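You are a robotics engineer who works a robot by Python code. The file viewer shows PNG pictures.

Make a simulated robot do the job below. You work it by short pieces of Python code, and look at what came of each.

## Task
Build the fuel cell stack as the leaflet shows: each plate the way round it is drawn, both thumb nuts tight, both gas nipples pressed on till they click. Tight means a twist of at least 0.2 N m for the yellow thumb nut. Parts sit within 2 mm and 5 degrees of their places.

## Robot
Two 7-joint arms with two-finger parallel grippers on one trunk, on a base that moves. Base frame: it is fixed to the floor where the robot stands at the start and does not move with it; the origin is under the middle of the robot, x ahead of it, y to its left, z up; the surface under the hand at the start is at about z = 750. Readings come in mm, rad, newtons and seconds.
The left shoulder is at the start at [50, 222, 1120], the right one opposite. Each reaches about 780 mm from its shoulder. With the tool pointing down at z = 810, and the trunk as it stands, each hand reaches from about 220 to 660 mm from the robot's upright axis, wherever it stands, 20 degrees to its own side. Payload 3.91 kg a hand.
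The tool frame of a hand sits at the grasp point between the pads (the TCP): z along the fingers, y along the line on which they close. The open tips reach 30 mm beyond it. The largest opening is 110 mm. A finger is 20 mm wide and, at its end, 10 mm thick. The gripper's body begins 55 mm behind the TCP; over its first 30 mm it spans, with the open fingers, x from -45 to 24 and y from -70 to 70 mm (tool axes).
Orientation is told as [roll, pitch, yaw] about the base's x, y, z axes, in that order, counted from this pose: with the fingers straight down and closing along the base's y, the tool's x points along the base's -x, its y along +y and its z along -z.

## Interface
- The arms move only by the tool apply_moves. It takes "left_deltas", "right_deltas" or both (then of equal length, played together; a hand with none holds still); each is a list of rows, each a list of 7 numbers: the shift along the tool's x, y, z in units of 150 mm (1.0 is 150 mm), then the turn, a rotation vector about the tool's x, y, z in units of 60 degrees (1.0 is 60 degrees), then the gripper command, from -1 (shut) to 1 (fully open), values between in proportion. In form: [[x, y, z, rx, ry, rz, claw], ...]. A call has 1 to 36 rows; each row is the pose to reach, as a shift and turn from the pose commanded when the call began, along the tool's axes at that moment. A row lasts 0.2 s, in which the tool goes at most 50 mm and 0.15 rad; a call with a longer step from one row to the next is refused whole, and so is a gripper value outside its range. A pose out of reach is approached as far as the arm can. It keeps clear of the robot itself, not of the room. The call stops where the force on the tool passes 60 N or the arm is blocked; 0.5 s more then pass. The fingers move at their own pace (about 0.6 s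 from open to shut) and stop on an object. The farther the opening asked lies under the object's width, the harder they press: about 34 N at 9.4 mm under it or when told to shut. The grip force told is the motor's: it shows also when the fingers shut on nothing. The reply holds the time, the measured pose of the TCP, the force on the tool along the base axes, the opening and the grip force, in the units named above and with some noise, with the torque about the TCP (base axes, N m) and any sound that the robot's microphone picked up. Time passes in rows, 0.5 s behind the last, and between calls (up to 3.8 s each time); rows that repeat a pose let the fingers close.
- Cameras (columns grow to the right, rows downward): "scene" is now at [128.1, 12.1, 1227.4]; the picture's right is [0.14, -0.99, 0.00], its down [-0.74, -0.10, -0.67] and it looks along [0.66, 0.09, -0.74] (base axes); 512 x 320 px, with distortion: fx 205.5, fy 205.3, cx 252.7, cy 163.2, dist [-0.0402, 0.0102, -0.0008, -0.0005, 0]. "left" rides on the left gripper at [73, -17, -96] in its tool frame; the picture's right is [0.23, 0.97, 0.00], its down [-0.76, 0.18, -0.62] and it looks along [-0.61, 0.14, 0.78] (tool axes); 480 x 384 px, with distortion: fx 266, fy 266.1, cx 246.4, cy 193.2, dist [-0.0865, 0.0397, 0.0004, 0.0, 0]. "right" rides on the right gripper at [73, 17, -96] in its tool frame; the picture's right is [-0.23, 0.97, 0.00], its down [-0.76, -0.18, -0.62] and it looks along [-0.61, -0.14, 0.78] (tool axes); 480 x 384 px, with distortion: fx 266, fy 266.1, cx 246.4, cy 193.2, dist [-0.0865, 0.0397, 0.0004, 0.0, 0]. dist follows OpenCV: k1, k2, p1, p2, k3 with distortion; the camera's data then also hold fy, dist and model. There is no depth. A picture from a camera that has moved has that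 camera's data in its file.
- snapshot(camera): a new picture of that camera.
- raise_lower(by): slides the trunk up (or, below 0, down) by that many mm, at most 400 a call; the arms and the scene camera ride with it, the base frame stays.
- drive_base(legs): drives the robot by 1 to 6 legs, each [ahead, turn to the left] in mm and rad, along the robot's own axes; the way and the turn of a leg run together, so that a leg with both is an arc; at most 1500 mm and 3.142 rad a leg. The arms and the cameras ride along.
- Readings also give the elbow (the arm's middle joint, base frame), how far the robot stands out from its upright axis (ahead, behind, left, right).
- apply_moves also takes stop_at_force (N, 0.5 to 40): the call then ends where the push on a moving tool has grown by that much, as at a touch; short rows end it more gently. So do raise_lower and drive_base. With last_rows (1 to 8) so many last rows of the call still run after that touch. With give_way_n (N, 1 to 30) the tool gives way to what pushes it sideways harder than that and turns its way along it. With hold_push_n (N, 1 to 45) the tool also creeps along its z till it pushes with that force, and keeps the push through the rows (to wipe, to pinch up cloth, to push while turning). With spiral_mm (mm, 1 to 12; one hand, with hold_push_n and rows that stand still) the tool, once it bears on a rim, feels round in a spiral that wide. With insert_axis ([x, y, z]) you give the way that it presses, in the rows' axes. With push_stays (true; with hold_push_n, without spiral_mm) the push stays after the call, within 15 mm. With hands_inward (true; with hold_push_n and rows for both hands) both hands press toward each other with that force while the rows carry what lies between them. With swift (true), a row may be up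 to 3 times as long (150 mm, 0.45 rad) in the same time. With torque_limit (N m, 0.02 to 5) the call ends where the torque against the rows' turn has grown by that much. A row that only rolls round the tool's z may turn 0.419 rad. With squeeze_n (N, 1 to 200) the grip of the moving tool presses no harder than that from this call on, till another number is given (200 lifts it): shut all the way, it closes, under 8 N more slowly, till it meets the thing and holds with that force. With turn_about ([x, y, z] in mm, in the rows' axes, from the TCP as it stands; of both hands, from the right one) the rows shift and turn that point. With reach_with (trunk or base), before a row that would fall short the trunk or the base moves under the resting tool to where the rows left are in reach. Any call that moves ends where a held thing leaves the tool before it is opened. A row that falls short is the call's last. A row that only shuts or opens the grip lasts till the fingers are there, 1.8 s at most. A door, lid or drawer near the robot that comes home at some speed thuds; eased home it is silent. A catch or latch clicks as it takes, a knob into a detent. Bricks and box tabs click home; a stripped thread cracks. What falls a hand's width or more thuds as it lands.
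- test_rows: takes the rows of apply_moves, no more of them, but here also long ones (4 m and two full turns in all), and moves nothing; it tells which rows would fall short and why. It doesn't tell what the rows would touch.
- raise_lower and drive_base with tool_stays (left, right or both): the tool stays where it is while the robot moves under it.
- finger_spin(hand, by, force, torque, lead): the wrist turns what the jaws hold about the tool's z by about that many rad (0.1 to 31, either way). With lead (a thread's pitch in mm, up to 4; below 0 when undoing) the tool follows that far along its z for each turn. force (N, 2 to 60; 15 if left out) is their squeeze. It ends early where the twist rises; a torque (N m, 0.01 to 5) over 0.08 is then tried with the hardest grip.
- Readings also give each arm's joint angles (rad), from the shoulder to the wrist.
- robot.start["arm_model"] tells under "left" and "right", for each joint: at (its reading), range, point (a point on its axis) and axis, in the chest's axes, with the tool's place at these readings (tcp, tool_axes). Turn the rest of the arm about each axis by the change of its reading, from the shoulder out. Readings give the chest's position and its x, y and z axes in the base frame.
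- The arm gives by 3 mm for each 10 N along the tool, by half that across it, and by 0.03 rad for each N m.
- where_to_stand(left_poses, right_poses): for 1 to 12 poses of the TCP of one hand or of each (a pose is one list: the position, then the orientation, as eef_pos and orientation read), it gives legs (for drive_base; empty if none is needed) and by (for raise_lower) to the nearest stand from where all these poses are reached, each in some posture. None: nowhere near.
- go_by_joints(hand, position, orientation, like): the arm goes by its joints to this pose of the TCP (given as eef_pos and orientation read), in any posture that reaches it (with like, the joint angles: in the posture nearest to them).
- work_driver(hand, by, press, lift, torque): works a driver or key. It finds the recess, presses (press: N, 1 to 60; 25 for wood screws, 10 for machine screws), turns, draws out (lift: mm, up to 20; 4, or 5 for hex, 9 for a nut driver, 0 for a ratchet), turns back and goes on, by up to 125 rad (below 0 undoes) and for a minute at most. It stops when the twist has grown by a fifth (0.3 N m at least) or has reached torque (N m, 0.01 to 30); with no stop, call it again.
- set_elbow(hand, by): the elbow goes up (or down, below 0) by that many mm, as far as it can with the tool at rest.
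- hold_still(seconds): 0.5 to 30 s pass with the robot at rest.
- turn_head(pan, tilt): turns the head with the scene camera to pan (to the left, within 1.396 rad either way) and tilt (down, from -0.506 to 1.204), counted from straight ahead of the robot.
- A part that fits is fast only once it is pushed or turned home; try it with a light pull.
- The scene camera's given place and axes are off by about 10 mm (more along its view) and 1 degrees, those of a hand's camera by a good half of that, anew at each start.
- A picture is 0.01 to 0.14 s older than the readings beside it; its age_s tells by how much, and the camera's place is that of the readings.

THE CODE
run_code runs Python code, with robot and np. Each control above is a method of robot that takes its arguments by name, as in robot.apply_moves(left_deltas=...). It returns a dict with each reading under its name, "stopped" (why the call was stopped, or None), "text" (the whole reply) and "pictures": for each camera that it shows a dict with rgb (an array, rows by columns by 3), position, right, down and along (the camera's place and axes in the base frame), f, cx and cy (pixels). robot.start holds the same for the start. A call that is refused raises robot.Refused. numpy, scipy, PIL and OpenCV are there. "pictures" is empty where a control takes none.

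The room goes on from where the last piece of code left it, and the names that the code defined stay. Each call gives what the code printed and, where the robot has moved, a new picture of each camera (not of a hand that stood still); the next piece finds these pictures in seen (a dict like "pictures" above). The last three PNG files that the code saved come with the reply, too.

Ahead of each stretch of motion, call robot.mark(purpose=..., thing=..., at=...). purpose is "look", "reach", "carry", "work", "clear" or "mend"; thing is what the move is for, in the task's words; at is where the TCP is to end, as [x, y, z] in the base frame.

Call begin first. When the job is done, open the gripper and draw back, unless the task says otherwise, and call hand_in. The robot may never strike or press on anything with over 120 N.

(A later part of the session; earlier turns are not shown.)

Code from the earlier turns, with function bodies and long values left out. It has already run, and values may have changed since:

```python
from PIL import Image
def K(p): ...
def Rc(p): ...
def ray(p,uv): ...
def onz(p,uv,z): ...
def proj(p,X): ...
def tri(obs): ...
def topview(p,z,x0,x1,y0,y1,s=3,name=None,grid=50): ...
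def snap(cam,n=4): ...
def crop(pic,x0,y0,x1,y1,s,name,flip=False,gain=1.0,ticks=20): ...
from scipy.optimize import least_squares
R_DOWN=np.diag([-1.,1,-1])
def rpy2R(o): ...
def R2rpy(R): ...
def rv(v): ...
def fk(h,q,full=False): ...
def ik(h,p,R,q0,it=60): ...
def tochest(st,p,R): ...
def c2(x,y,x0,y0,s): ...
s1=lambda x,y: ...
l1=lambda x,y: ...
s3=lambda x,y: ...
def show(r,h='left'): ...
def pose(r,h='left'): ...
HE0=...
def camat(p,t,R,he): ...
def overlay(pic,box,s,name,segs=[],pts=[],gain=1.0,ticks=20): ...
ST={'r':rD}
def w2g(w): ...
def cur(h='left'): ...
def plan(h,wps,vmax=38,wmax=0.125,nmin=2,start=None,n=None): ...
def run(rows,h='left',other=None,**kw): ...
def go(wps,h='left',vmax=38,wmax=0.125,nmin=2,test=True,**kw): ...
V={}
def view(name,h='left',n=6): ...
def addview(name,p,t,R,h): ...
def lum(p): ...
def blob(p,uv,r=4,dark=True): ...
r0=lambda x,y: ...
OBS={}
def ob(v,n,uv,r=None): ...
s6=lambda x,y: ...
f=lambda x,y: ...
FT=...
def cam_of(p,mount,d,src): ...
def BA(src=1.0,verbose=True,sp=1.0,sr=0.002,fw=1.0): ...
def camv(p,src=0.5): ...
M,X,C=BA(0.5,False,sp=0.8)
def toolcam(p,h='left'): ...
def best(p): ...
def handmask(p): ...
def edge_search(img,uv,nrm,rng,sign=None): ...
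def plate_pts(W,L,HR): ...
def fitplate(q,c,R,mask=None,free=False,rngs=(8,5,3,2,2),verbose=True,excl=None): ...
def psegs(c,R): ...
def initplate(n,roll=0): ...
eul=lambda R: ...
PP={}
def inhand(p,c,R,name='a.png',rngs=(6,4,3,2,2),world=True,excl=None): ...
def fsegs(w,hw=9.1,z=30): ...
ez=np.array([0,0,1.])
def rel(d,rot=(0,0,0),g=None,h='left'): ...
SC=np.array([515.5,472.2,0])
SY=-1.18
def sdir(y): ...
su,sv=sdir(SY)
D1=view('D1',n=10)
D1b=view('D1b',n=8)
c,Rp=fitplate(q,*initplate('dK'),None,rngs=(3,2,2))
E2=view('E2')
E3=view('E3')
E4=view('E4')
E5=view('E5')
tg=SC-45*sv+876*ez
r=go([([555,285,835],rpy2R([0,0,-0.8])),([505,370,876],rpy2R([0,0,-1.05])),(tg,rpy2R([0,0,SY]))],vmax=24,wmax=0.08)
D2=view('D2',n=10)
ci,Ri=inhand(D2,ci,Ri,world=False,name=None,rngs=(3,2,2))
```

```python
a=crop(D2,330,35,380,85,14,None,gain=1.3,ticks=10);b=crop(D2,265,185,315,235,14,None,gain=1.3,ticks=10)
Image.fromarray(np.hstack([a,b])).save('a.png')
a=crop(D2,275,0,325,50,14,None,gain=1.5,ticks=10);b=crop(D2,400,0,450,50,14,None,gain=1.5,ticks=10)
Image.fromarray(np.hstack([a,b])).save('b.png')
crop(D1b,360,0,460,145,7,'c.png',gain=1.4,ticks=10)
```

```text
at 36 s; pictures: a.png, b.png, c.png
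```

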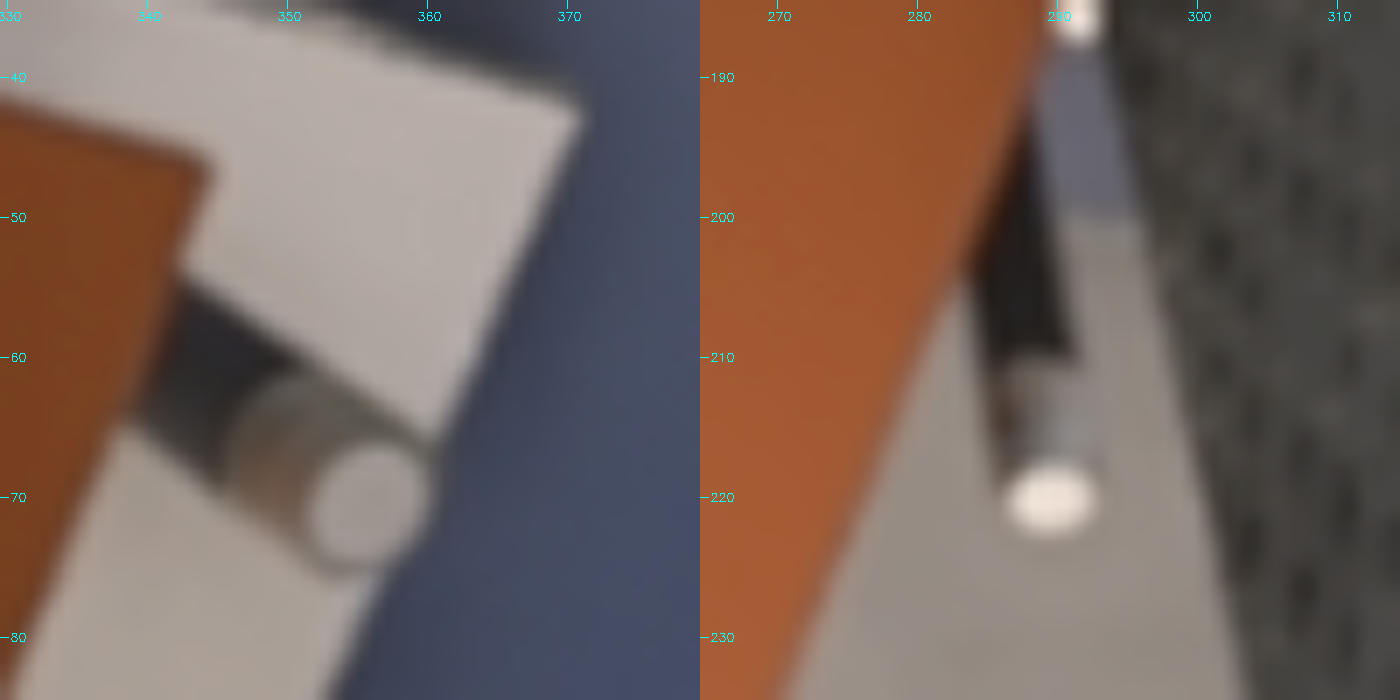

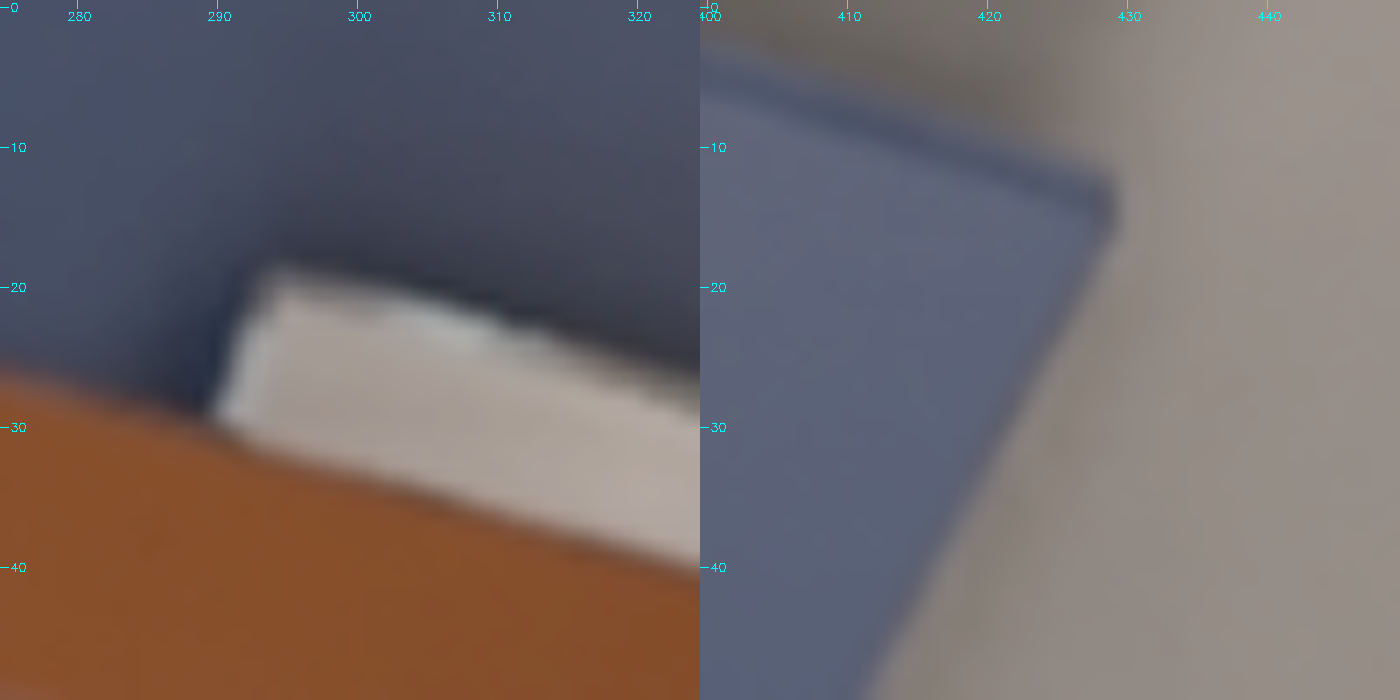

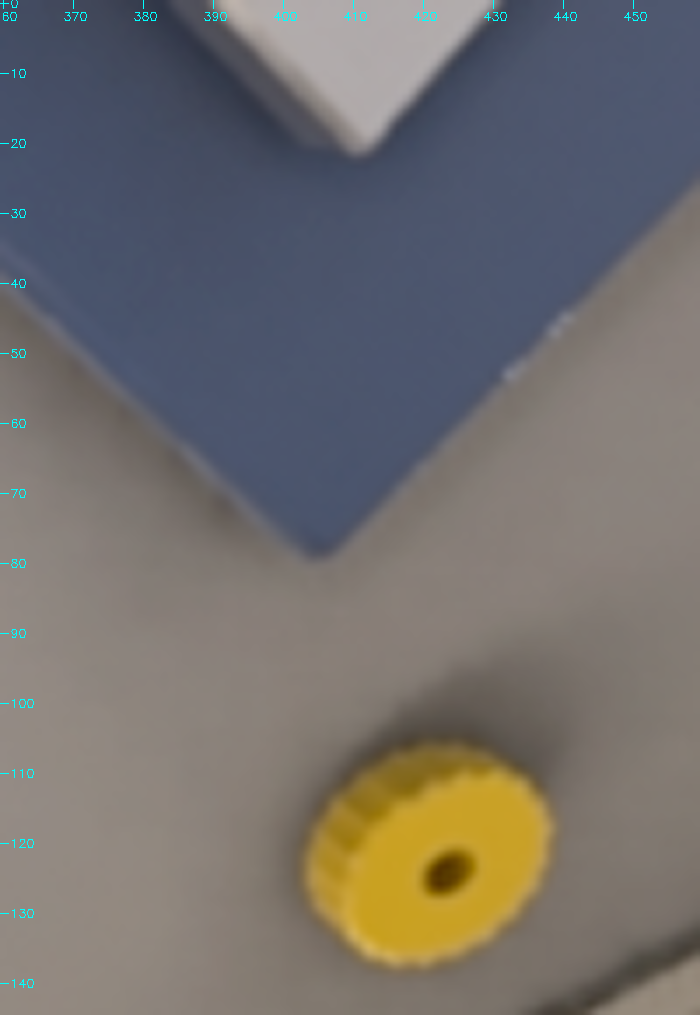

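```python
for n,xy in dict(rodL=(355.7,70.6),rodR=(289.5,220.1),blBL=(429.9,14.3),nut1=(358.8,223.3)).items(): ob('D2',n,np.array(xy))
for n,xy in dict(bpBR=(410.7,22.8),blBR=(405,80.3),nut1=(423.6,124.1)).items(): ob('D1b',n,np.array(xy))
for n,xy in dict(m1a=(18.3,145.3),m1b=(112.3,212.2),g1a=(4.5,196.5)).items(): ob('D1b',n,np.array(xy))
for n,xy in dict(lfBL=(1087,601),lfTL=(1186,784)).items(): ob('D1b',n,s3(*xy))
# holes of the plate on the bench, and of the same plate on the board
for v,n in (('E1','dK'),('E2','dK'),('D1b','dK'),('B2','cuK')):
    cc,RR=(c,Rp) if n=='dK' else PP['cuK']
    p=V[v] if v!='D1b' else D1
    q=camv(p);cc,RR=fitplate(q,cc,RR,handmask(p) if v!='D1b' else None,rngs=(4,3,2,2),verbose=False)
    ob(v,n+'a',proj(q,cc-53*RR[:,0])[0]);ob(v,n+'b',proj(q,cc+53*RR[:,0])[0])
qt=toolcam(E2);cE,RE=inhand(E2,c,Rp,name=None);cE_cam=Rc(qt).T@(cE-qt['position'])
cG,RG=inhand(E5,ci,Ri,world=False,name=None);cG_cam=Rc(qt).T@(cG-qt['position']);xG_cam=Rc(qt).T@RG[:,0]
FT['left']+=[((1,-31.4),(191.5,130.6)),((1,31.4),(309.2,155.0)),((-1,31.4),(297.6,182))]
DIST=[(n+'a',n+'b') for n in ['cuK','cuR','g1','g2','g3','m1','m2','top','dK']]+[('rodL','rodR'),('rodLb','rodRb')]
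LEVEL=[('dKa','dKb'),('topa','topb'),('rodL','rodR'),('rodLb','rodRb'),('cuKa','cuKb'),('blBL','blBR'),('nut1','nut2')]
from scipy.sparse import lil_matrix
def BA(src=0.5,verbose=True,sp=0.7,sr=0.002):
    cnt={}
    for v,n in OBS:cnt[n]=cnt.get(n,0)+1
    names=[n for n in cnt if cnt[n]>1];vs=sorted(set(v for v,n in OBS if n in names))
    X0=np.array([X[n] if n in X else tri([(camv(V[v]),u) for (v,m),u in OBS.items() if m==n])[0] for n in names])
    idx={v:[names.index(n) for (w,n) in OBS if w==v and n in names] for v in vs};uvs={v:np.array([u for (w,n),u in OBS.items() if w==v and n in names]) for v in vs}
    hs=['left','right','scene'];ii=lambda L:np.array([[names.index(a),names.index(b)] for a,b in L if a in names and b in names]);di=ii(DIST);li=ii(LEVEL);vi=ii([('rodL','rodLb'),('rodR','rodRb')])
    def un(x): return x[:18].reshape(3,6),x[18:21],x[21:21+6*len(vs)].reshape(-1,6),x[21+6*len(vs):].reshape(-1,3)
    def res(x):
        m,fp,d,Xp=un(x);o=[]
        for i,v in enumerate(vs):
            q=cam_of(V[v],m[hs.index(V[v]['h'])],d[i],src);o.append(((proj(q,Xp[idx[v]])-uvs[v])/0.35).ravel())
        for i,h in enumerate(hs[:2]):
            q=camat(V['L0'],np.zeros(3),np.eye(3),(HE0[h][0]+m[i,:3],HE0[h][1]@rv(m[i,3:])))
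            o.append(((proj(q,[[a[0]*fp[0],a[1]+np.sign(a[1])*fp[1],fp[2]] for a,b in FT[h]])-[b for a,b in FT[h]])*(2 if i==0 else 1)).ravel())
            if i==0:
                o.append([((q['position']+Rc(q)@cE_cam)[2]-27.1)/0.3,(q['position']+Rc(q)@cG_cam)[1]/0.15,(Rc(q)@xG_cam)[1]/0.002])
        o.append((np.linalg.norm(Xp[di[:,0]]-Xp[di[:,1]],axis=1)-106)/0.1);o.append((Xp[li[:,0],2]-Xp[li[:,1],2])/0.2);o.append(((Xp[vi[:,0]]-Xp[vi[:,1]])[:,:2]/0.2).ravel())
        o.append((m/np.array([[4,4,4,.008,.008,.008]]*2+[[8,8,12,.015,.015,.015]])).ravel());o.append((d/[sp,sp,sp,sr,sr,sr]).ravel());o.append((fp-[9,0,30])/[1,1,2])
        return np.concatenate(o)
    x0=np.r_[M.ravel(),9,0,29,np.zeros(6*len(vs)),X0.ravel()]
    s=least_squares(res,x0,loss='soft_l1',f_scale=2,x_scale='jac',max_nfev=12)
    m,fp,d,Xp=un(s.x)
    C={v:cam_of(V[v],m[hs.index(V[v]['h'])],d[i],src) for i,v in enumerate(vs)}
    print('cost',s.cost,'finger',fp);print(m)
    if verbose:
        sd=np.sqrt(np.diag(np.linalg.inv(s.jac.T@s.jac)));print('sd',sd[:6])
        for i,v in enumerate(vs):
            e=np.linalg.norm(proj(C[v],Xp[idx[v]])-uvs[v],axis=1);print(v,d[i],'rms %.2f'%np.sqrt((e**2).mean()),[(names[j],round(a,1)) for j,a in zip(idx[v],e) if a>1])
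    return m,dict(zip(names,Xp)),C
M,X,C=BA()
for n in sorted(X):
    if n[-1] not in 'LR' or n[0] in 'rb':print(n,X[n].round(1),end='; ')
print()
ci,Ri=inhand(D2,ci-[0,0,3],Ri,world=False,name=None,rngs=(5,3,2,2))
```

```text
fit n 132 med res 0.14 inl 0.87 dims [ 55.99  130.005   3.476]
  in tool: c [-1.903 -0.375 30.188] rel angles [ 0.011 -0.012  0.001] | world [575.543 260.592 750.185] [ 0.007 -0.01  -0.709]
  fit n 113 med res 0.11 inl 0.94 dims [ 55.998 129.999   3.443]
  in tool: c [-2.075  0.167 30.357] rel angles [ 0.006 -0.011  0.001] | world [574.605 260.694 753.334] [ 0.003 -0.008 -0.709]
cost 86.36317843940381 finger [ 9.152  0.1   29.714]
[[  1.736  -0.251   0.024   0.004  -0.009   0.002]
 [ -3.458  -3.545   6.896   0.007   0.002  -0.   ]
 [  4.718  -1.764 -11.9     0.008  -0.001   0.   ]]
sd [0.487 0.271 1.118 0.002 0.002 0.001]
A2 [ 0.28   0.135  0.026  0.    -0.001  0.001] rms 0.19 []
B [-0.185 -0.085  0.024 -0.001  0.001  0.001] rms 0.24 []
B2 [-0.297 -0.018  0.494  0.    -0.    -0.   ] rms 0.32 []
D1b [ 0.462 -0.169  0.489 -0.    -0.001 -0.001] rms 0.37 []
D2 [ 0.418  0.768 -0.151  0.001  0.     0.001] rms 0.34 []
E1 [-0.598  0.093  0.249 -0.    -0.     0.   ] rms 0.52 []
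E2 [-0.404  0.457  0.279 -0.    -0.    -0.   ] rms 0.53 []
L0 [ 0.177 -0.177 -0.137 -0.    -0.    -0.   ] rms 0.34 []
L1 [-0.435 -0.101 -0.528  0.     0.002 -0.   ] rms 0.36 []
R0 [-0.424 -0.077 -0.211 -0.     0.001  0.   ] rms 0.19 []
R2 [ 0.239  0.165 -0.002  0.    -0.001 -0.   ] rms 0.19 []
S0 [-0.083 -0.03  -0.021  0.     0.    -0.   ] rms 0.30 []
S2 [ 0.017  0.062  0.072  0.    -0.     0.   ] rms 0.20 []
S3 [ 0.066 -0.073  0.031 -0.    -0.    -0.   ] rms 0.25 []
blBL [540.9 578.4 760.6]; blBR [609.3 413.9 760.6]; bpBR [566.5 422.3 773.8]; bpFL [465.3 521.3 773.2]; cuKa [667.4 -17.3 766.2]; cuKb [772.9  -7.1 766. ]; cuRa [662.9 117.  766.1]; cuRb [768.9 119.8 766.2]; dKa [534.2 295.8 753. ]; dKb [614.5 227.1 752.8]; g1a [489.3  32.1 769.9]; g1b [595.1  39.  770.3]; g2a [596.9 -17.8 770.3]; g2b [ 602.9 -123.7  769.8]; g3a [ 682.5 -118.4  769.2]; g3b [ 788.2 -113.2  769.3]; m1a [465.3 100.3 764.9]; m1b [571.  108.2 765.3]; m2a [ 527.  -192.9  767.8]; m2b [503.7 -89.5 767.8]; nut1 [655.  417.1 762.9]; nut2 [828.2 142.8 762.9]; rodL [495.6 520.9 832.3]; rodLb [495.5 520.9 775. ]; rodR [536.  422.8 832.6]; rodRb [536.1 422.9 775.1]; topa [ 609.2 -229.6  767.2]; topb [ 715.  -223.   767.3]; 
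  fit n 107 med res 0.13 inl 0.82 dims [ 55.999 130.002   3.582]
  in tool: c [-1.829  0.3   29.687] rel angles [-0.025 -0.006  0.002] | world [475.983 453.066 848.688] [-0.025 -0.009 -1.177]
at 36 s; pictures: none, as the robot has not moved
```

```python
import time
KI=np.zeros(4)
def withK(p,k):
    if p['h']!='left':return p
    q=dict(p);q['f']=266*(1+k[0]);q['fy']=266.1*(1+k[0]);q['cx']=246.4+k[1];q['cy']=193.2+k[2];q['dist']=np.array([-0.0865+k[3],0.0397,0.0004,0,0]);return q
def BA2(src=0.5,verbose=True,sp=0.7,sr=0.002,ks=[.03,3,3,.02],tz=0.3,nfev=40):
    cnt={}
    for v,n in OBS:cnt[n]=cnt.get(n,0)+1
    names=[n for n in cnt if cnt[n]>1];vs=sorted(set(v for v,n in OBS if n in names))
    X0=np.array([X[n] if n in X else tri([(camv(V[v]),u) for (v,m),u in OBS.items() if m==n])[0] for n in names])
    idx={v:[names.index(n) for (w,n) in OBS if w==v and n in names] for v in vs};uvs={v:np.array([u for (w,n),u in OBS.items() if w==v and n in names]) for v in vs}
    hs=['left','right','scene'];ii=lambda L:np.array([[names.index(a),names.index(b)] for a,b in L if a in names and b in names]);di=ii(DIST);li=ii(LEVEL);vi=ii([('rodL','rodLb'),('rodR','rodRb')])
    def un(x): return x[:18].reshape(3,6),x[18:21],x[21:25],x[25:25+6*len(vs)].reshape(-1,6),x[25+6*len(vs):].reshape(-1,3)
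    def res(x):
        m,fp,k,d,Xp=un(x);o=[]
        for i,v in enumerate(vs):
            q=withK(cam_of(V[v],m[hs.index(V[v]['h'])],d[i],src),k);e=((proj(q,Xp[idx[v]])-uvs[v])/0.3).ravel();o.append(e/(1+(e/3)**2)**.25)
        for i,h in enumerate(hs[:2]):
            q=camat(V['L0'],np.zeros(3),np.eye(3),(HE0[h][0]+m[i,:3],HE0[h][1]@rv(m[i,3:])))
            if i==0:q=withK(q,k)
            o.append(((proj(q,[[a[0]*fp[0],a[1]+np.sign(a[1])*fp[1],fp[2]] for a,b in FT[h]])-[b for a,b in FT[h]])*(2 if i==0 else 1)).ravel())
            if i==0:
                # holes of the plate at the bench touch: 106 apart at tool z 27.1
                H=onz(q,[OBS[('E2','dKa')],OBS[('E2','dKb')]],27.1);o.append([(np.linalg.norm(H[0]-H[1])-106)/tz])
                H=onz(q,HG,27.3);o.append(H[:,1]/0.15)
        o.append((np.linalg.norm(Xp[di[:,0]]-Xp[di[:,1]],axis=1)-106)/0.1);o.append((Xp[li[:,0],2]-Xp[li[:,1],2])/0.2);o.append(((Xp[vi[:,0]]-Xp[vi[:,1]])[:,:2]/0.2).ravel())
        o.append((m/np.array([[4,4,4,.008,.008,.008]]*2+[[8,8,12,.015,.015,.015]])).ravel());o.append((d/[sp,sp,sp,sr,sr,sr]).ravel());o.append((fp-[9,0,30])/[1,1,3]);o.append(k/ks)
        return np.concatenate(o)
    x=np.r_[M.ravel(),9,0,29,KI,np.zeros(6*len(vs)),X0.ravel()]
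    for it in range(5):
        f0=res(x);J=np.array([(res(x+1e-5*e)-f0)/1e-5 for e in np.eye(len(x))]).T;x=x-np.linalg.lstsq(J,f0,rcond=None)[0]
    m,fp,k,d,Xp=un(x)
    C={v:withK(cam_of(V[v],m[hs.index(V[v]['h'])],d[i],src),k) for i,v in enumerate(vs)}
    print('cost',(res(x)**2).sum()/2,'finger',fp,'K',k);print(m)
    if verbose:
        sd=np.sqrt(np.diag(np.linalg.inv(J.T@J)));print('sd',sd[:6],sd[18:25])
        for i,v in enumerate(vs):
            e=np.linalg.norm(proj(C[v],Xp[idx[v]])-uvs[v],axis=1);print(v,d[i],'rms %.2f'%np.sqrt((e**2).mean()),[(names[j],round(a,1)) for j,a in zip(idx[v],e) if a>1])
    return m,dict(zip(names,Xp)),C,k
cG,RG=inhand(E5,cG,RG,world=False,name=None,rngs=(3,2,2));HG=proj(toolcam(E5),[cG-53*RG[:,0],cG+53*RG[:,0]])
m_,X_,C_,k_=BA2(ks=[1e-4,.01,.01,1e-4],verbose=False)
m_,X_,C_,k_=BA2()
for n in sorted(X_):
    if n[-1] not in 'LR' or n[0] in 'rb':print(n,X_[n].round(1),end='; ')
```

```text
fit n 113 med res 0.11 inl 0.94 dims [ 55.998 129.999   3.443]
  in tool: c [-2.04   0.194 30.04 ] rel angles [ 0.006 -0.011  0.001] | world [574.598 260.738 753.651] [ 0.003 -0.008 -0.709]
cost 63.39531243122894 finger [ 9.196  0.596 29.128] K [ 0. -0. -0. -0.]
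[[  2.374  -0.248  -1.87    0.005  -0.009   0.002]
 [ -2.873  -3.168   4.983   0.007   0.001  -0.001]
 [  5.737  -2.282 -14.16    0.008  -0.003  -0.   ]]
cost 61.744886054039014 finger [ 9.2    0.588 29.175] K [ 0.003  0.184  0.05  -0.002]
[[  2.683  -0.22   -2.146   0.004  -0.009   0.002]
 [ -2.899  -3.187   5.034   0.007   0.001  -0.001]
 [  5.756  -2.409 -14.025   0.008  -0.003  -0.   ]]
sd [0.477 0.263 0.584 0.003 0.002 0.001] [0.105 0.237 0.661 0.003 0.684 0.892 0.002]
A2 [ 0.163  0.378  0.161 -0.    -0.001  0.001] rms 0.18 []
B [-0.157  0.026  0.055 -0.    -0.     0.001] rms 0.14 []
B2 [-0.102 -0.166  0.415 -0.    -0.    -0.   ] rms 0.09 []
D1b [ 0.801 -0.204  0.298 -0.     0.    -0.002] rms 0.20 []
D2 [-0.039 -0.006 -0.329  0.001 -0.     0.001] rms 0.13 []
E1 [-0.375 -0.149 -0.072 -0.     0.    -0.   ] rms 0.03 []
E2 [-0.162  0.247 -0.091  0.     0.    -0.001] rms 0.06 []
L0 [-0.337 -0.085 -0.244  0.001 -0.001  0.   ] rms 0.31 []
L1 [0.392 0.036 0.118 0.001 0.002 0.   ] rms 0.34 []
R0 [-0.628 -0.209 -0.091  0.     0.001  0.001] rms 0.20 []
R2 [ 0.501  0.287 -0.277 -0.    -0.    -0.   ] rms 0.08 []
S0 [-0.122 -0.003 -0.066 -0.    -0.    -0.   ] rms 0.31 []
S2 [ 0.206 -0.178 -0.019 -0.    -0.     0.001] rms 0.20 []
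S3 [-0.142  0.026  0.143  0.     0.    -0.   ] rms 0.25 []
blBL [539.8 578.1 762.7]; blBR [608.4 413.8 762.6]; bpBR [565.7 422.3 776.1]; bpFL [464.4 520.9 775.2]; cuKa [667.  -17.3 767.4]; cuKb [772.5  -7.1 767.3]; cuRa [662.3 117.2 767.5]; cuRb [768.3 120.1 767.6]; dKa [534.3 295.9 753. ]; dKb [614.7 226.8 753. ]; g1a [488.4  32.  771.5]; g1b [594.2  38.9 771.9]; g2a [596.3 -18.  771.9]; g2b [ 602.2 -123.9  771.7]; g3a [ 682.3 -118.6  770.5]; g3b [ 788.2 -113.5  770.7]; m1a [464.6 100.1 766.4]; m1b [570.3 108.3 766.8]; m2a [ 526.4 -193.1  769.8]; m2b [502.9 -89.7 769.7]; nut1 [653.6 417.  765.1]; nut2 [826.8 143.2 765.1]; rodL [494.2 520.7 834.7]; rodLb [494.1 520.6 777. ]; rodR [534.8 422.7 834.9]; rodRb [534.8 422.7 777.1]; topa [ 608.1 -229.6  769.6]; topb [ 713.9 -222.9  769.7];
at 36 s; pictures: none, as the robot has not moved
```

```python
M,X,C,_=BA2(ks=[1e-4,.01,.01,1e-4],verbose=False,tz=0.15)
for n in sorted(X):
    if n[0] in 'rbn':print(n,X[n].round(1),end='; ')
print()
tabK=lambda P:(P[:,1]<-27)&(P[:,0]>-38)&(P[:,0]<-12)
ci,Ri=inhand(D2,np.array([-1,0.1,27.5]),R_DOWN.copy(),world=False,name=None,rngs=(4,3,2,2),excl=tabK)
def rods_in_tool(p,uvL,uvR):
    q=toolcam(p);t,R=best(p);up=R.T@ez;d=ray(q,[uvL,uvR]);a=d/(-d@up)[:,None];k=106/np.linalg.norm(a[0]-a[1]);P=q['position']+a*k
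    return P
P=rods_in_tool(D2,(355.7,70.6),(289.5,220.1));print(P);t,R=best(D2);print(t+P@R.T)
H=np.array([ci-53*Ri[:,0],ci+53*Ri[:,0]]);print(H,P-H)
q=C['D2'];qt=toolcam(D2);print([qt['position']+Rc(qt)@Rc(q).T@(X[n]-q['position']) for n in('rodL','rodR')])
```

```text
cost 63.3987222711963 finger [ 9.197  0.598 29.112] K [ 0. -0. -0. -0.]
[[  2.379  -0.251  -1.891   0.005  -0.009   0.002]
 [ -2.869  -3.168   4.963   0.007   0.001  -0.001]
 [  5.737  -2.29  -14.179   0.008  -0.003  -0.   ]]
blBL [539.7 578.3 762.5]; blBR [608.6 413.9 762.4]; bpBR [565.9 422.3 775.8]; bpFL [464.2 521.1 775.2]; nut1 [653.9 417.2 764.9]; nut2 [827.3 143.2 764.9]; rodL [494.1 520.8 834.8]; rodLb [494.  520.7 777. ]; rodR [534.7 422.8 834.9]; rodRb [534.7 422.9 777.1]; 
  fit n 108 med res 0.12 inl 0.83 dims [ 55.998 130.005   3.471]
  in tool: c [-1.192  0.1   28.073] rel angles [-0.008 -0.005  0.003] | world [475.555 453.582 850.301] [-0.008 -0.008 -1.177]
[[ 53.742  42.82   42.705]
 [-52.258  42.957  42.946]]
[[494.115 520.622 835.539]
 [534.655 422.68  835.539]]
[[ 51.807  -0.037  28.35 ]
 [-54.191   0.238  27.796]] [[ 1.934 42.856 14.355]
 [ 1.933 42.72  15.15 ]]
[array([53.627, 42.988, 43.214]), array([-52.416,  43.153,  43.281])]
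at 36 s; pictures: none, as the robot has not moved
```

```python
def gorel(L,**kw):
    t,R=cur();return go([(t+R@np.array(l[0],float),R@rv(l[1]))+tuple(l[2:]) for l in L],**kw)
Z3=np.zeros(3)
r=gorel([([1.7,38,5],Z3),([1.9,42.8,9.3],Z3)],vmax=14)
D3=view('D3',n=10);ci,Ri=inhand(D3,ci,Ri,world=False,name=None,rngs=(3,2,2),excl=tabK)
def holezoom(p,ci,Ri,name='b.png',dz=5.3):
    q=toolcam(p);ims=[]
    for s in (-1,1):
        h=ci+s*53*Ri[:,0];u=proj(q,h)[0].round().astype(int)
        sg=[[h+Ri@[2*np.cos(a),2*np.sin(a),-dz] for a in np.linspace(0,2*np.pi,17)]]
        ims.append(overlay(q,(u[0]-15,u[1]-15,u[0]+15,u[1]+15),18,None,sg,gain=1.5,ticks=5))
    Image.fromarray(np.hstack(ims)).save(name)
holezoom(D3,ci,Ri)
overlay(camv(D3),(60,0,480,290),3.5,'a.png',pts=[X[n] for n in X if n[0] in 'rbn'],gain=1.3)
```

```text
stopped: None | t 37.5
  eef_pos [513.2, 471.4, 868.3] | orientation [0.002, -0.002, -1.18] | ft_force [0.0, 0.3, -2.8] | torque [-0.02, -0.02, -0.03] | width 55.3 | gripper_force 33.8 | joint angles [1.04, 2.178, -1.573, 1.88, 1.744, -1.063, -1.199] | chest position [185.6, -30.5, 1118.9]
   left joints allow a turn about the tool's z of : [1.745, -4.887]
   stops so far : 1
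D3 cam-derived minus reading [0.355 2.832 1.007] [-0.001  0.003  0.001]
  fit n 108 med res 0.10 inl 0.85 dims [ 56.001 130.001   3.225]
  in tool: c [-1.153  0.065 28.285] rel angles [ 0.001 -0.009  0.002] | world [513.908 471.728 840.521] [ 0.002 -0.011 -1.178]
at 38 s; pictures: scene, left, b.png, a.png
```

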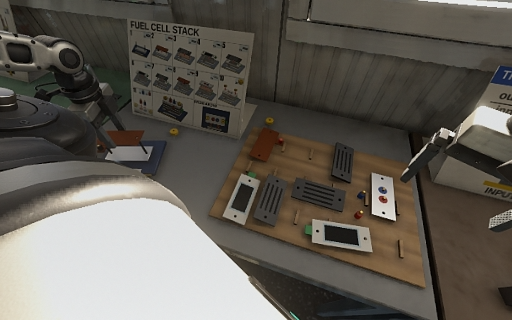

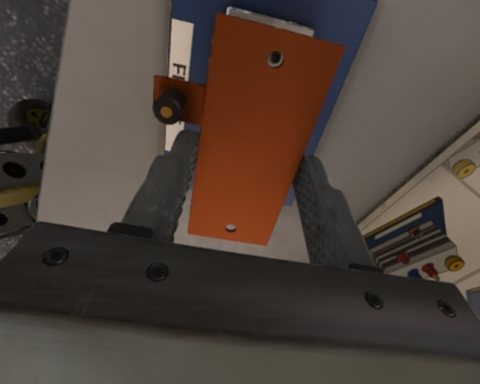

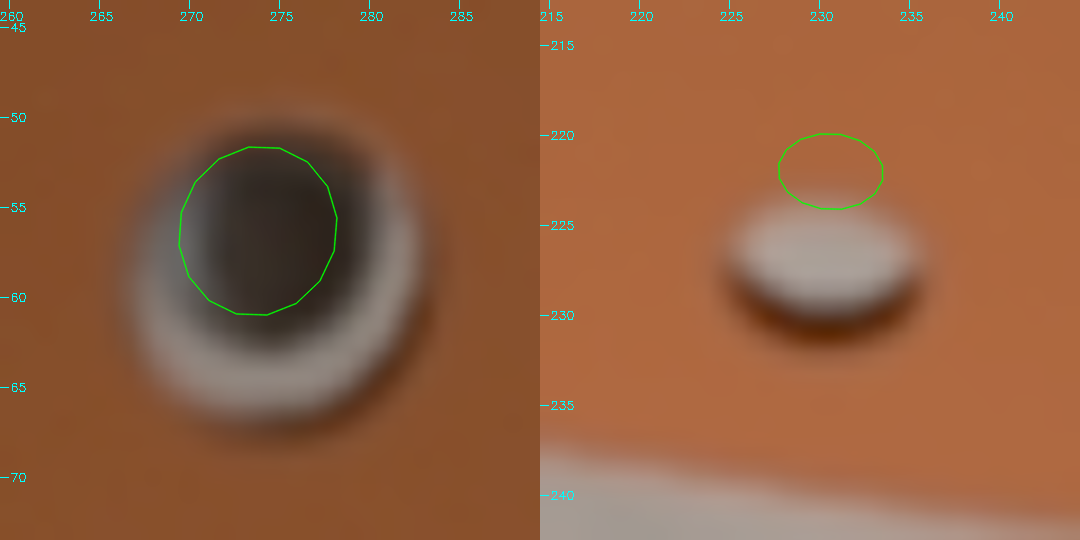

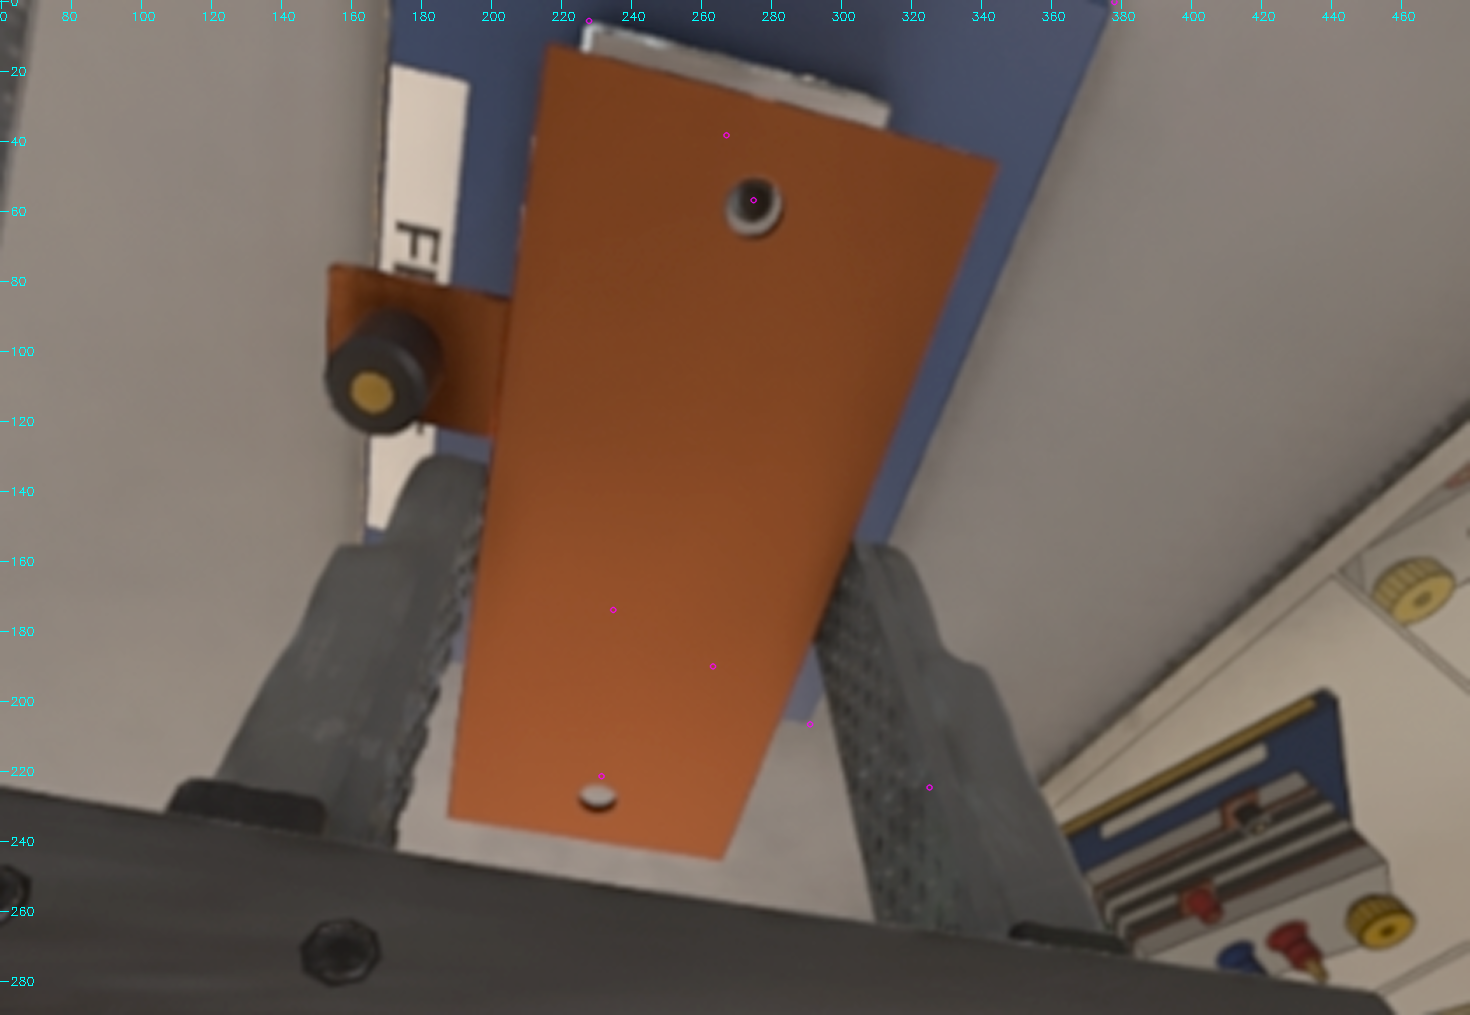

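```python
r=run([rel([-0.2,0.4,z]) for z in (1.0,2.2,3.4,4.8,6.5,9,12)],stop_at_force=3.0)
D4=view('D4',n=8);ci,Ri=inhand(D4,ci,Ri,world=False,name=None,rngs=(3,2,2),excl=lambda P:tabK(P)|((np.abs(P[:,0])<60)&(np.abs(P[:,1])<10)))
holezoom(D4,ci,Ri,dz=-6.7)
```

```text
stopped: stopped in row 7 (left hand): the force on the tool changed by as much as was asked; the commanded pose now lies on the row's line, as far along as the tool got | t 39.7
  eef_pos [512.6, 473.1, 857.0] | orientation [0.0, -0.002, -1.18] | ft_force [-0.5, -0.1, -1.4] | torque [0.02, -0.01, 0.0] | width 55.3 | gripper_force 34.2 | joint angles [1.037, 2.159, -1.604, 1.869, 1.733, -1.028, -1.194] | chest position [185.6, -30.5, 1118.8]
   left joints allow a turn about the tool's z of : [1.745, -4.887]
   stops so far : 1
   stopped in row 7 (left hand) : the force on the tool changed by as much as was asked; the commanded pose now lies on the row's line, as far along as the tool got
D4 cam-derived minus reading [0.088 1.903 0.654] [-0.001  0.001 -0.001]
  fit n 77 med res 0.08 inl 0.99 dims [ 55.999 130.      3.2  ]
  in tool: c [-1.129  0.107 28.208] rel angles [-0.003 -0.008  0.002] | world [513.184 472.987 829.122] [-0.003 -0.01  -1.179]
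at 40 s; pictures: scene, left, b.png
```

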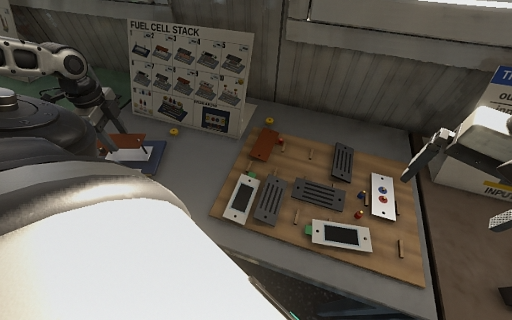

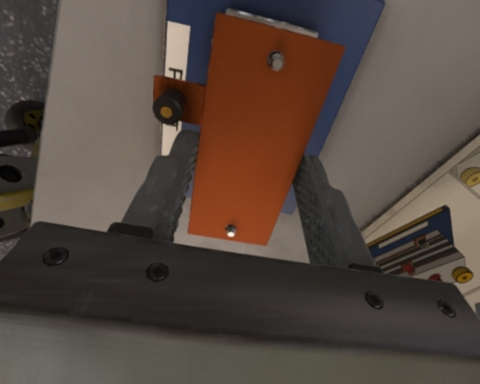

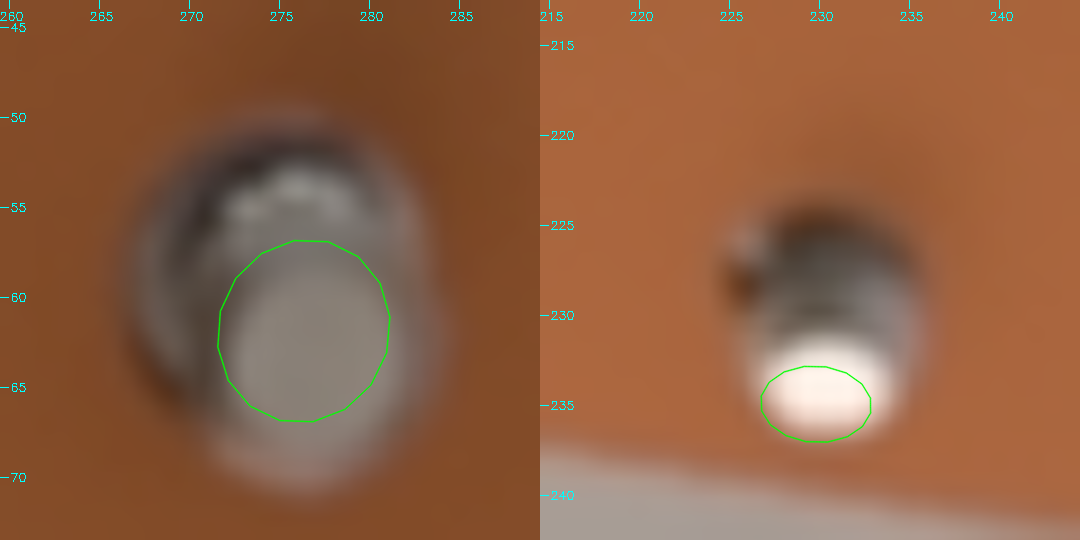

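```python
noholes=lambda P:((np.abs(P[:,0])<60)&(np.abs(P[:,1])<10))
r=run([rel([-0.1,0.3,z]) for z in (3,8,13,18,23,28,33,38,43,46,48,49.5,51,52.5,54,55.5,57)],stop_at_force=7.0)
D5=view('D5',n=8);ci,Ri=inhand(D5,ci,Ri,world=False,rngs=(3,2,2),excl=lambda P:tabK(P)|noholes(P))
```

```text
stopped: stopped in row 3 (left hand): the force on the tool changed by as much as was asked; the commanded pose now lies on the row's line, as far along as the tool got | t 40.8
  eef_pos [512.8, 473.2, 856.7] | orientation [0.002, -0.002, -1.18] | ft_force [-0.2, 0.1, 0.8] | torque [0.04, -0.03, 0.03] | width 55.3 | gripper_force 33.9 | joint angles [1.035, 2.157, -1.606, 1.869, 1.733, -1.025, -1.196] | chest position [185.5, -30.6, 1118.8]
   left joints allow a turn about the tool's z of : [1.745, -4.887]
   stops so far : 1
   stopped in row 3 (left hand) : the force on the tool changed by as much as was asked; the commanded pose now lies on the row's line, as far along as the tool got
D5 cam-derived minus reading [0.097 1.927 0.677] [-0.001  0.002 -0.001]
  fit n 79 med res 0.07 inl 0.97 dims [ 55.999 130.      3.2  ]
  in tool: c [-1.139  0.076 28.159] rel angles [-0.001 -0.005  0.002] | world [513.404 473.09  828.882] [ 0.    -0.007 -1.179]
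at 41 s; pictures: scene, a.png
```

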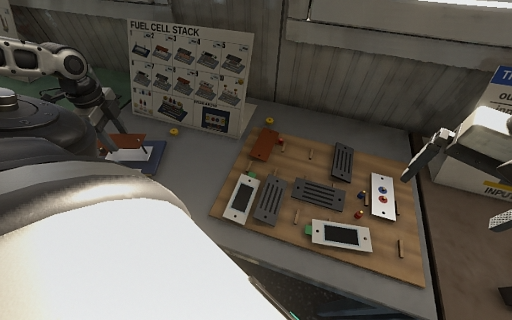

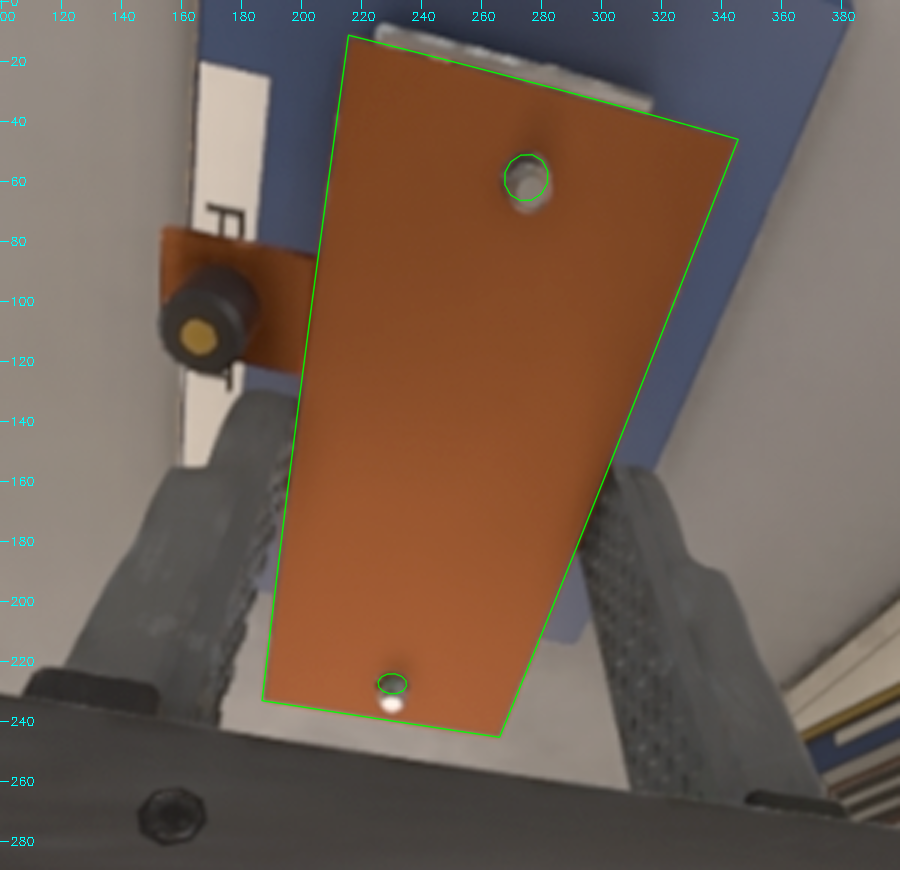

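```python
D5=view('D5',n=24)
def holezoom(p,ci,Ri,name='b.png',dz=5.3,rr=2,hole=True):
    q=toolcam(p);ims=[];ims2=[]
    for s in (-1,1):
        h=ci+s*53*Ri[:,0];u=proj(q,h)[0].round().astype(int)
        sg=[[h+Ri@[rr*np.cos(a),rr*np.sin(a),-dz] for a in np.linspace(0,2*np.pi,17)]]
        if hole: sg.append([h+Ri@[3.3*np.cos(a),3.3*np.sin(a),0] for a in np.linspace(0,2*np.pi,17)])
        ims.append(overlay(q,(u[0]-15,u[1]-15,u[0]+15,u[1]+15),13,None,sg,gain=1.5,ticks=5))
        ims2.append(overlay(q,(u[0]-15,u[1]-15,u[0]+15,u[1]+15),13,None,[],gain=1.5,ticks=5))
    Image.fromarray(np.vstack([np.hstack(ims),np.hstack(ims2)])).save(name)
holezoom(D5,ci,Ri,dz=-6.4)
q=toolcam(D2);t,R=best(D2);up=R.T@ez
sg=[[P[i]+[rr*np.cos(a),rr*np.sin(a),dz] for a in np.linspace(0,2*np.pi,17)] for i in(0,1) for rr,dz in((2,0),(3,9),(3,25))]
a=overlay(q,(330,35,380,85),14,None,sg,gain=1.3,ticks=10);b=overlay(q,(265,185,315,235),14,None,sg,gain=1.3,ticks=10)
Image.fromarray(np.hstack([a,b])).save('a.png')
```

```text
D5 cam-derived minus reading [0.097 1.927 0.677] [-0.001  0.002 -0.001]
at 41 s; pictures: b.png, a.png
```

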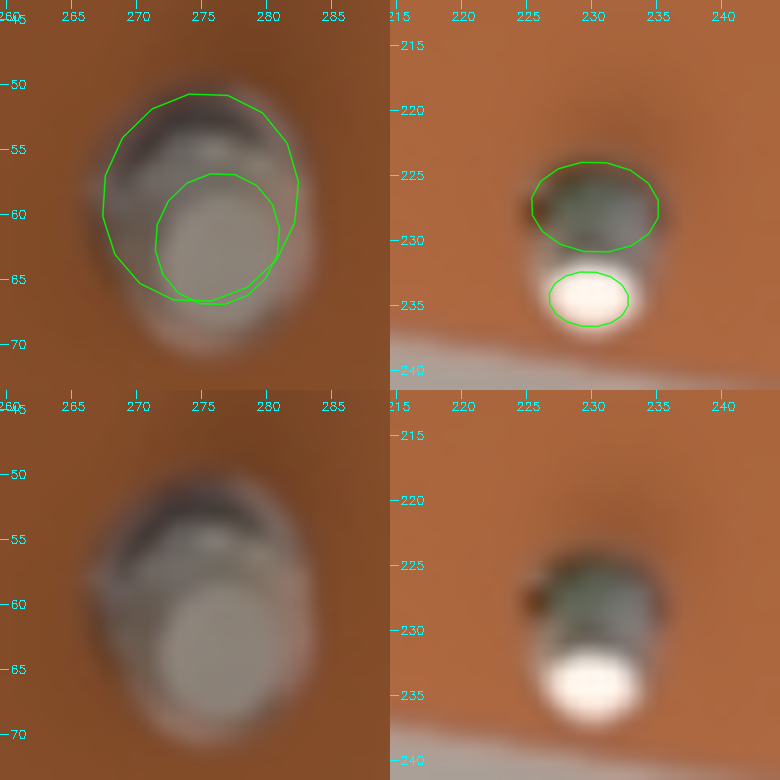

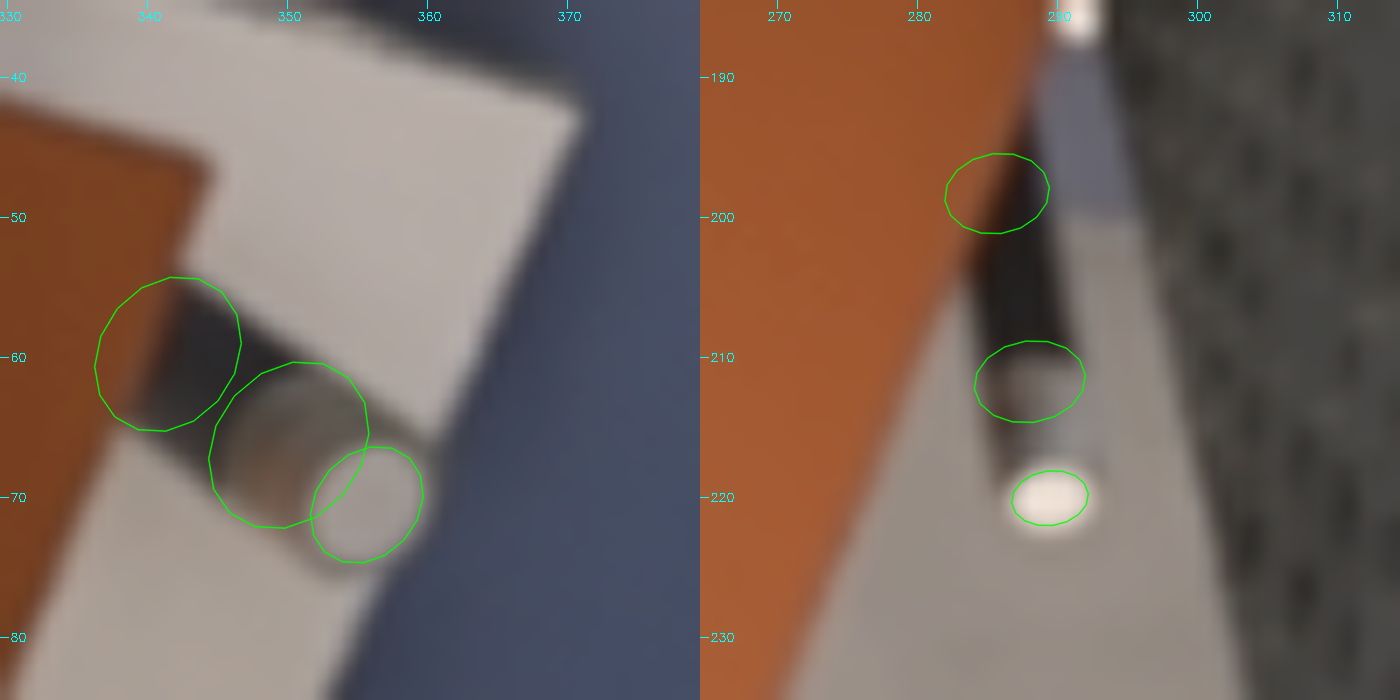

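```python
r=run([rel([-0.3,-0.05,-0.6]),rel([-0.55,-0.1,-0.6])]+[rel([-0.55,-0.1,z]) for z in (0.5,2,4,6,9,12)],stop_at_force=7.0)
D6=view('D6',n=12);ci,Ri=inhand(D6,ci,Ri,world=False,name=None,rngs=(3,2,2),excl=lambda P:tabK(P)|noholes(P))
holezoom(D6,ci,Ri,dz=-6.0-(856.7-D6['t'][2]))
```

```text
stopped: None | t 42.7
  eef_pos [515.1, 472.1, 843.8] | orientation [0.002, -0.002, -1.18] | ft_force [0.3, 0.6, -1.5] | torque [-0.01, 0.0, 0.0] | width 55.3 | gripper_force 34.4 | joint angles [1.031, 2.135, -1.639, 1.859, 1.721, -0.988, -1.185] | chest position [185.6, -30.4, 1118.8]
   left joints allow a turn about the tool's z of : [1.745, -4.887]
   stops so far : 1
D6 cam-derived minus reading [-1.485  1.92   0.63 ] [-0.001  0.003  0.001]
  fit n 80 med res 0.07 inl 0.96 dims [ 55.999 130.      3.2  ]
  in tool: c [-1.104  0.072 28.104] rel angles [-0.003 -0.004  0.002] | world [514.881 472.02  816.014] [-0.002 -0.006 -1.178]
at 43 s; pictures: scene, left, b.png
```

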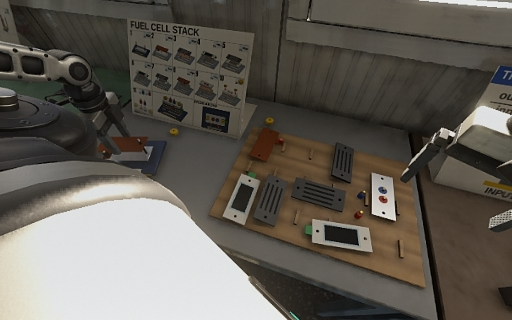

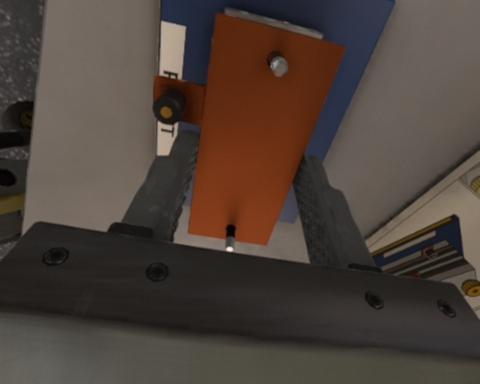

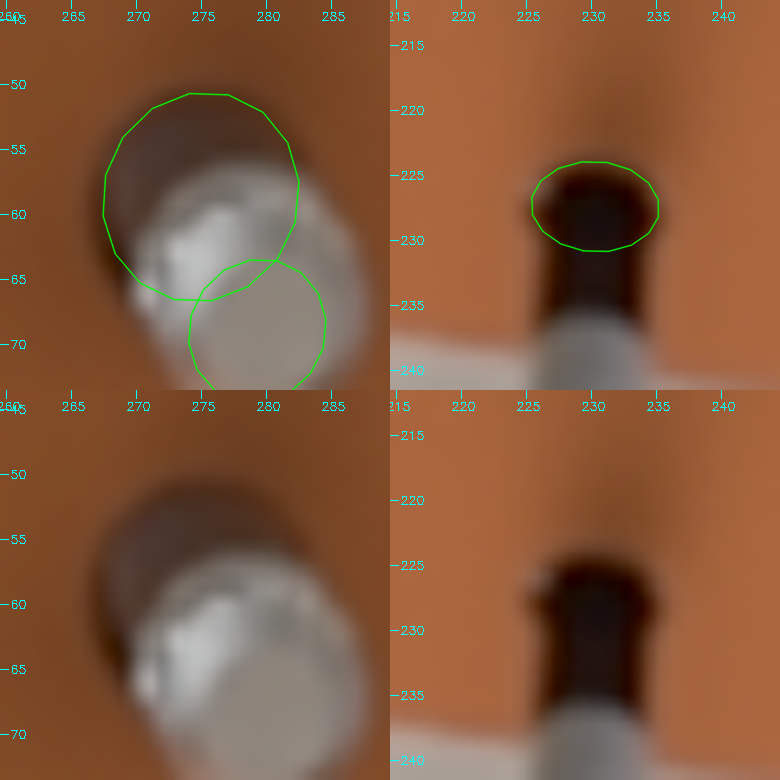

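```python
r=run([rel([0,0.2,z]) for z in (4,9,14,19,24,29,33,35.5,37,38.5,40,41.5,43,44.5)],stop_at_force=7.0)
D7=view('D7',n=8);ci,Ri=inhand(D7,ci,Ri,world=False,rngs=(3,2,2),excl=lambda P:tabK(P)|noholes(P))
```

```text
stopped: stopped in row 13 (left hand): the force on the tool changed by as much as was asked; the commanded pose now lies on the row's line, as far along as the tool got | t 45.9
  eef_pos [513.8, 472.8, 804.5] | orientation [0.0, -0.002, -1.18] | ft_force [-0.2, -0.9, 0.2] | torque [-0.15, 0.04, -0.05] | width 55.3 | gripper_force 33.7 | joint angles [1.021, 2.056, -1.74, 1.813, 1.695, -0.876, -1.168] | chest position [185.5, -30.6, 1118.8]
   left joints allow a turn about the tool's z of : [1.745, -4.189]
   stops so far : 1
   stopped in row 13 (left hand) : the force on the tool changed by as much as was asked; the commanded pose now lies on the row's line, as far along as the tool got
D7 cam-derived minus reading [-0.301  0.222  1.737] [-0.     0.003  0.001]
  fit n 81 med res 0.10 inl 0.98 dims [ 55.996 130.002   3.2  ]
  in tool: c [-1.108  0.106 27.892] rel angles [-0.007 -0.     0.002] | world [514.156 471.875 777.478] [-0.008 -0.002 -1.178]
at 46 s; pictures: scene, left, a.png
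```

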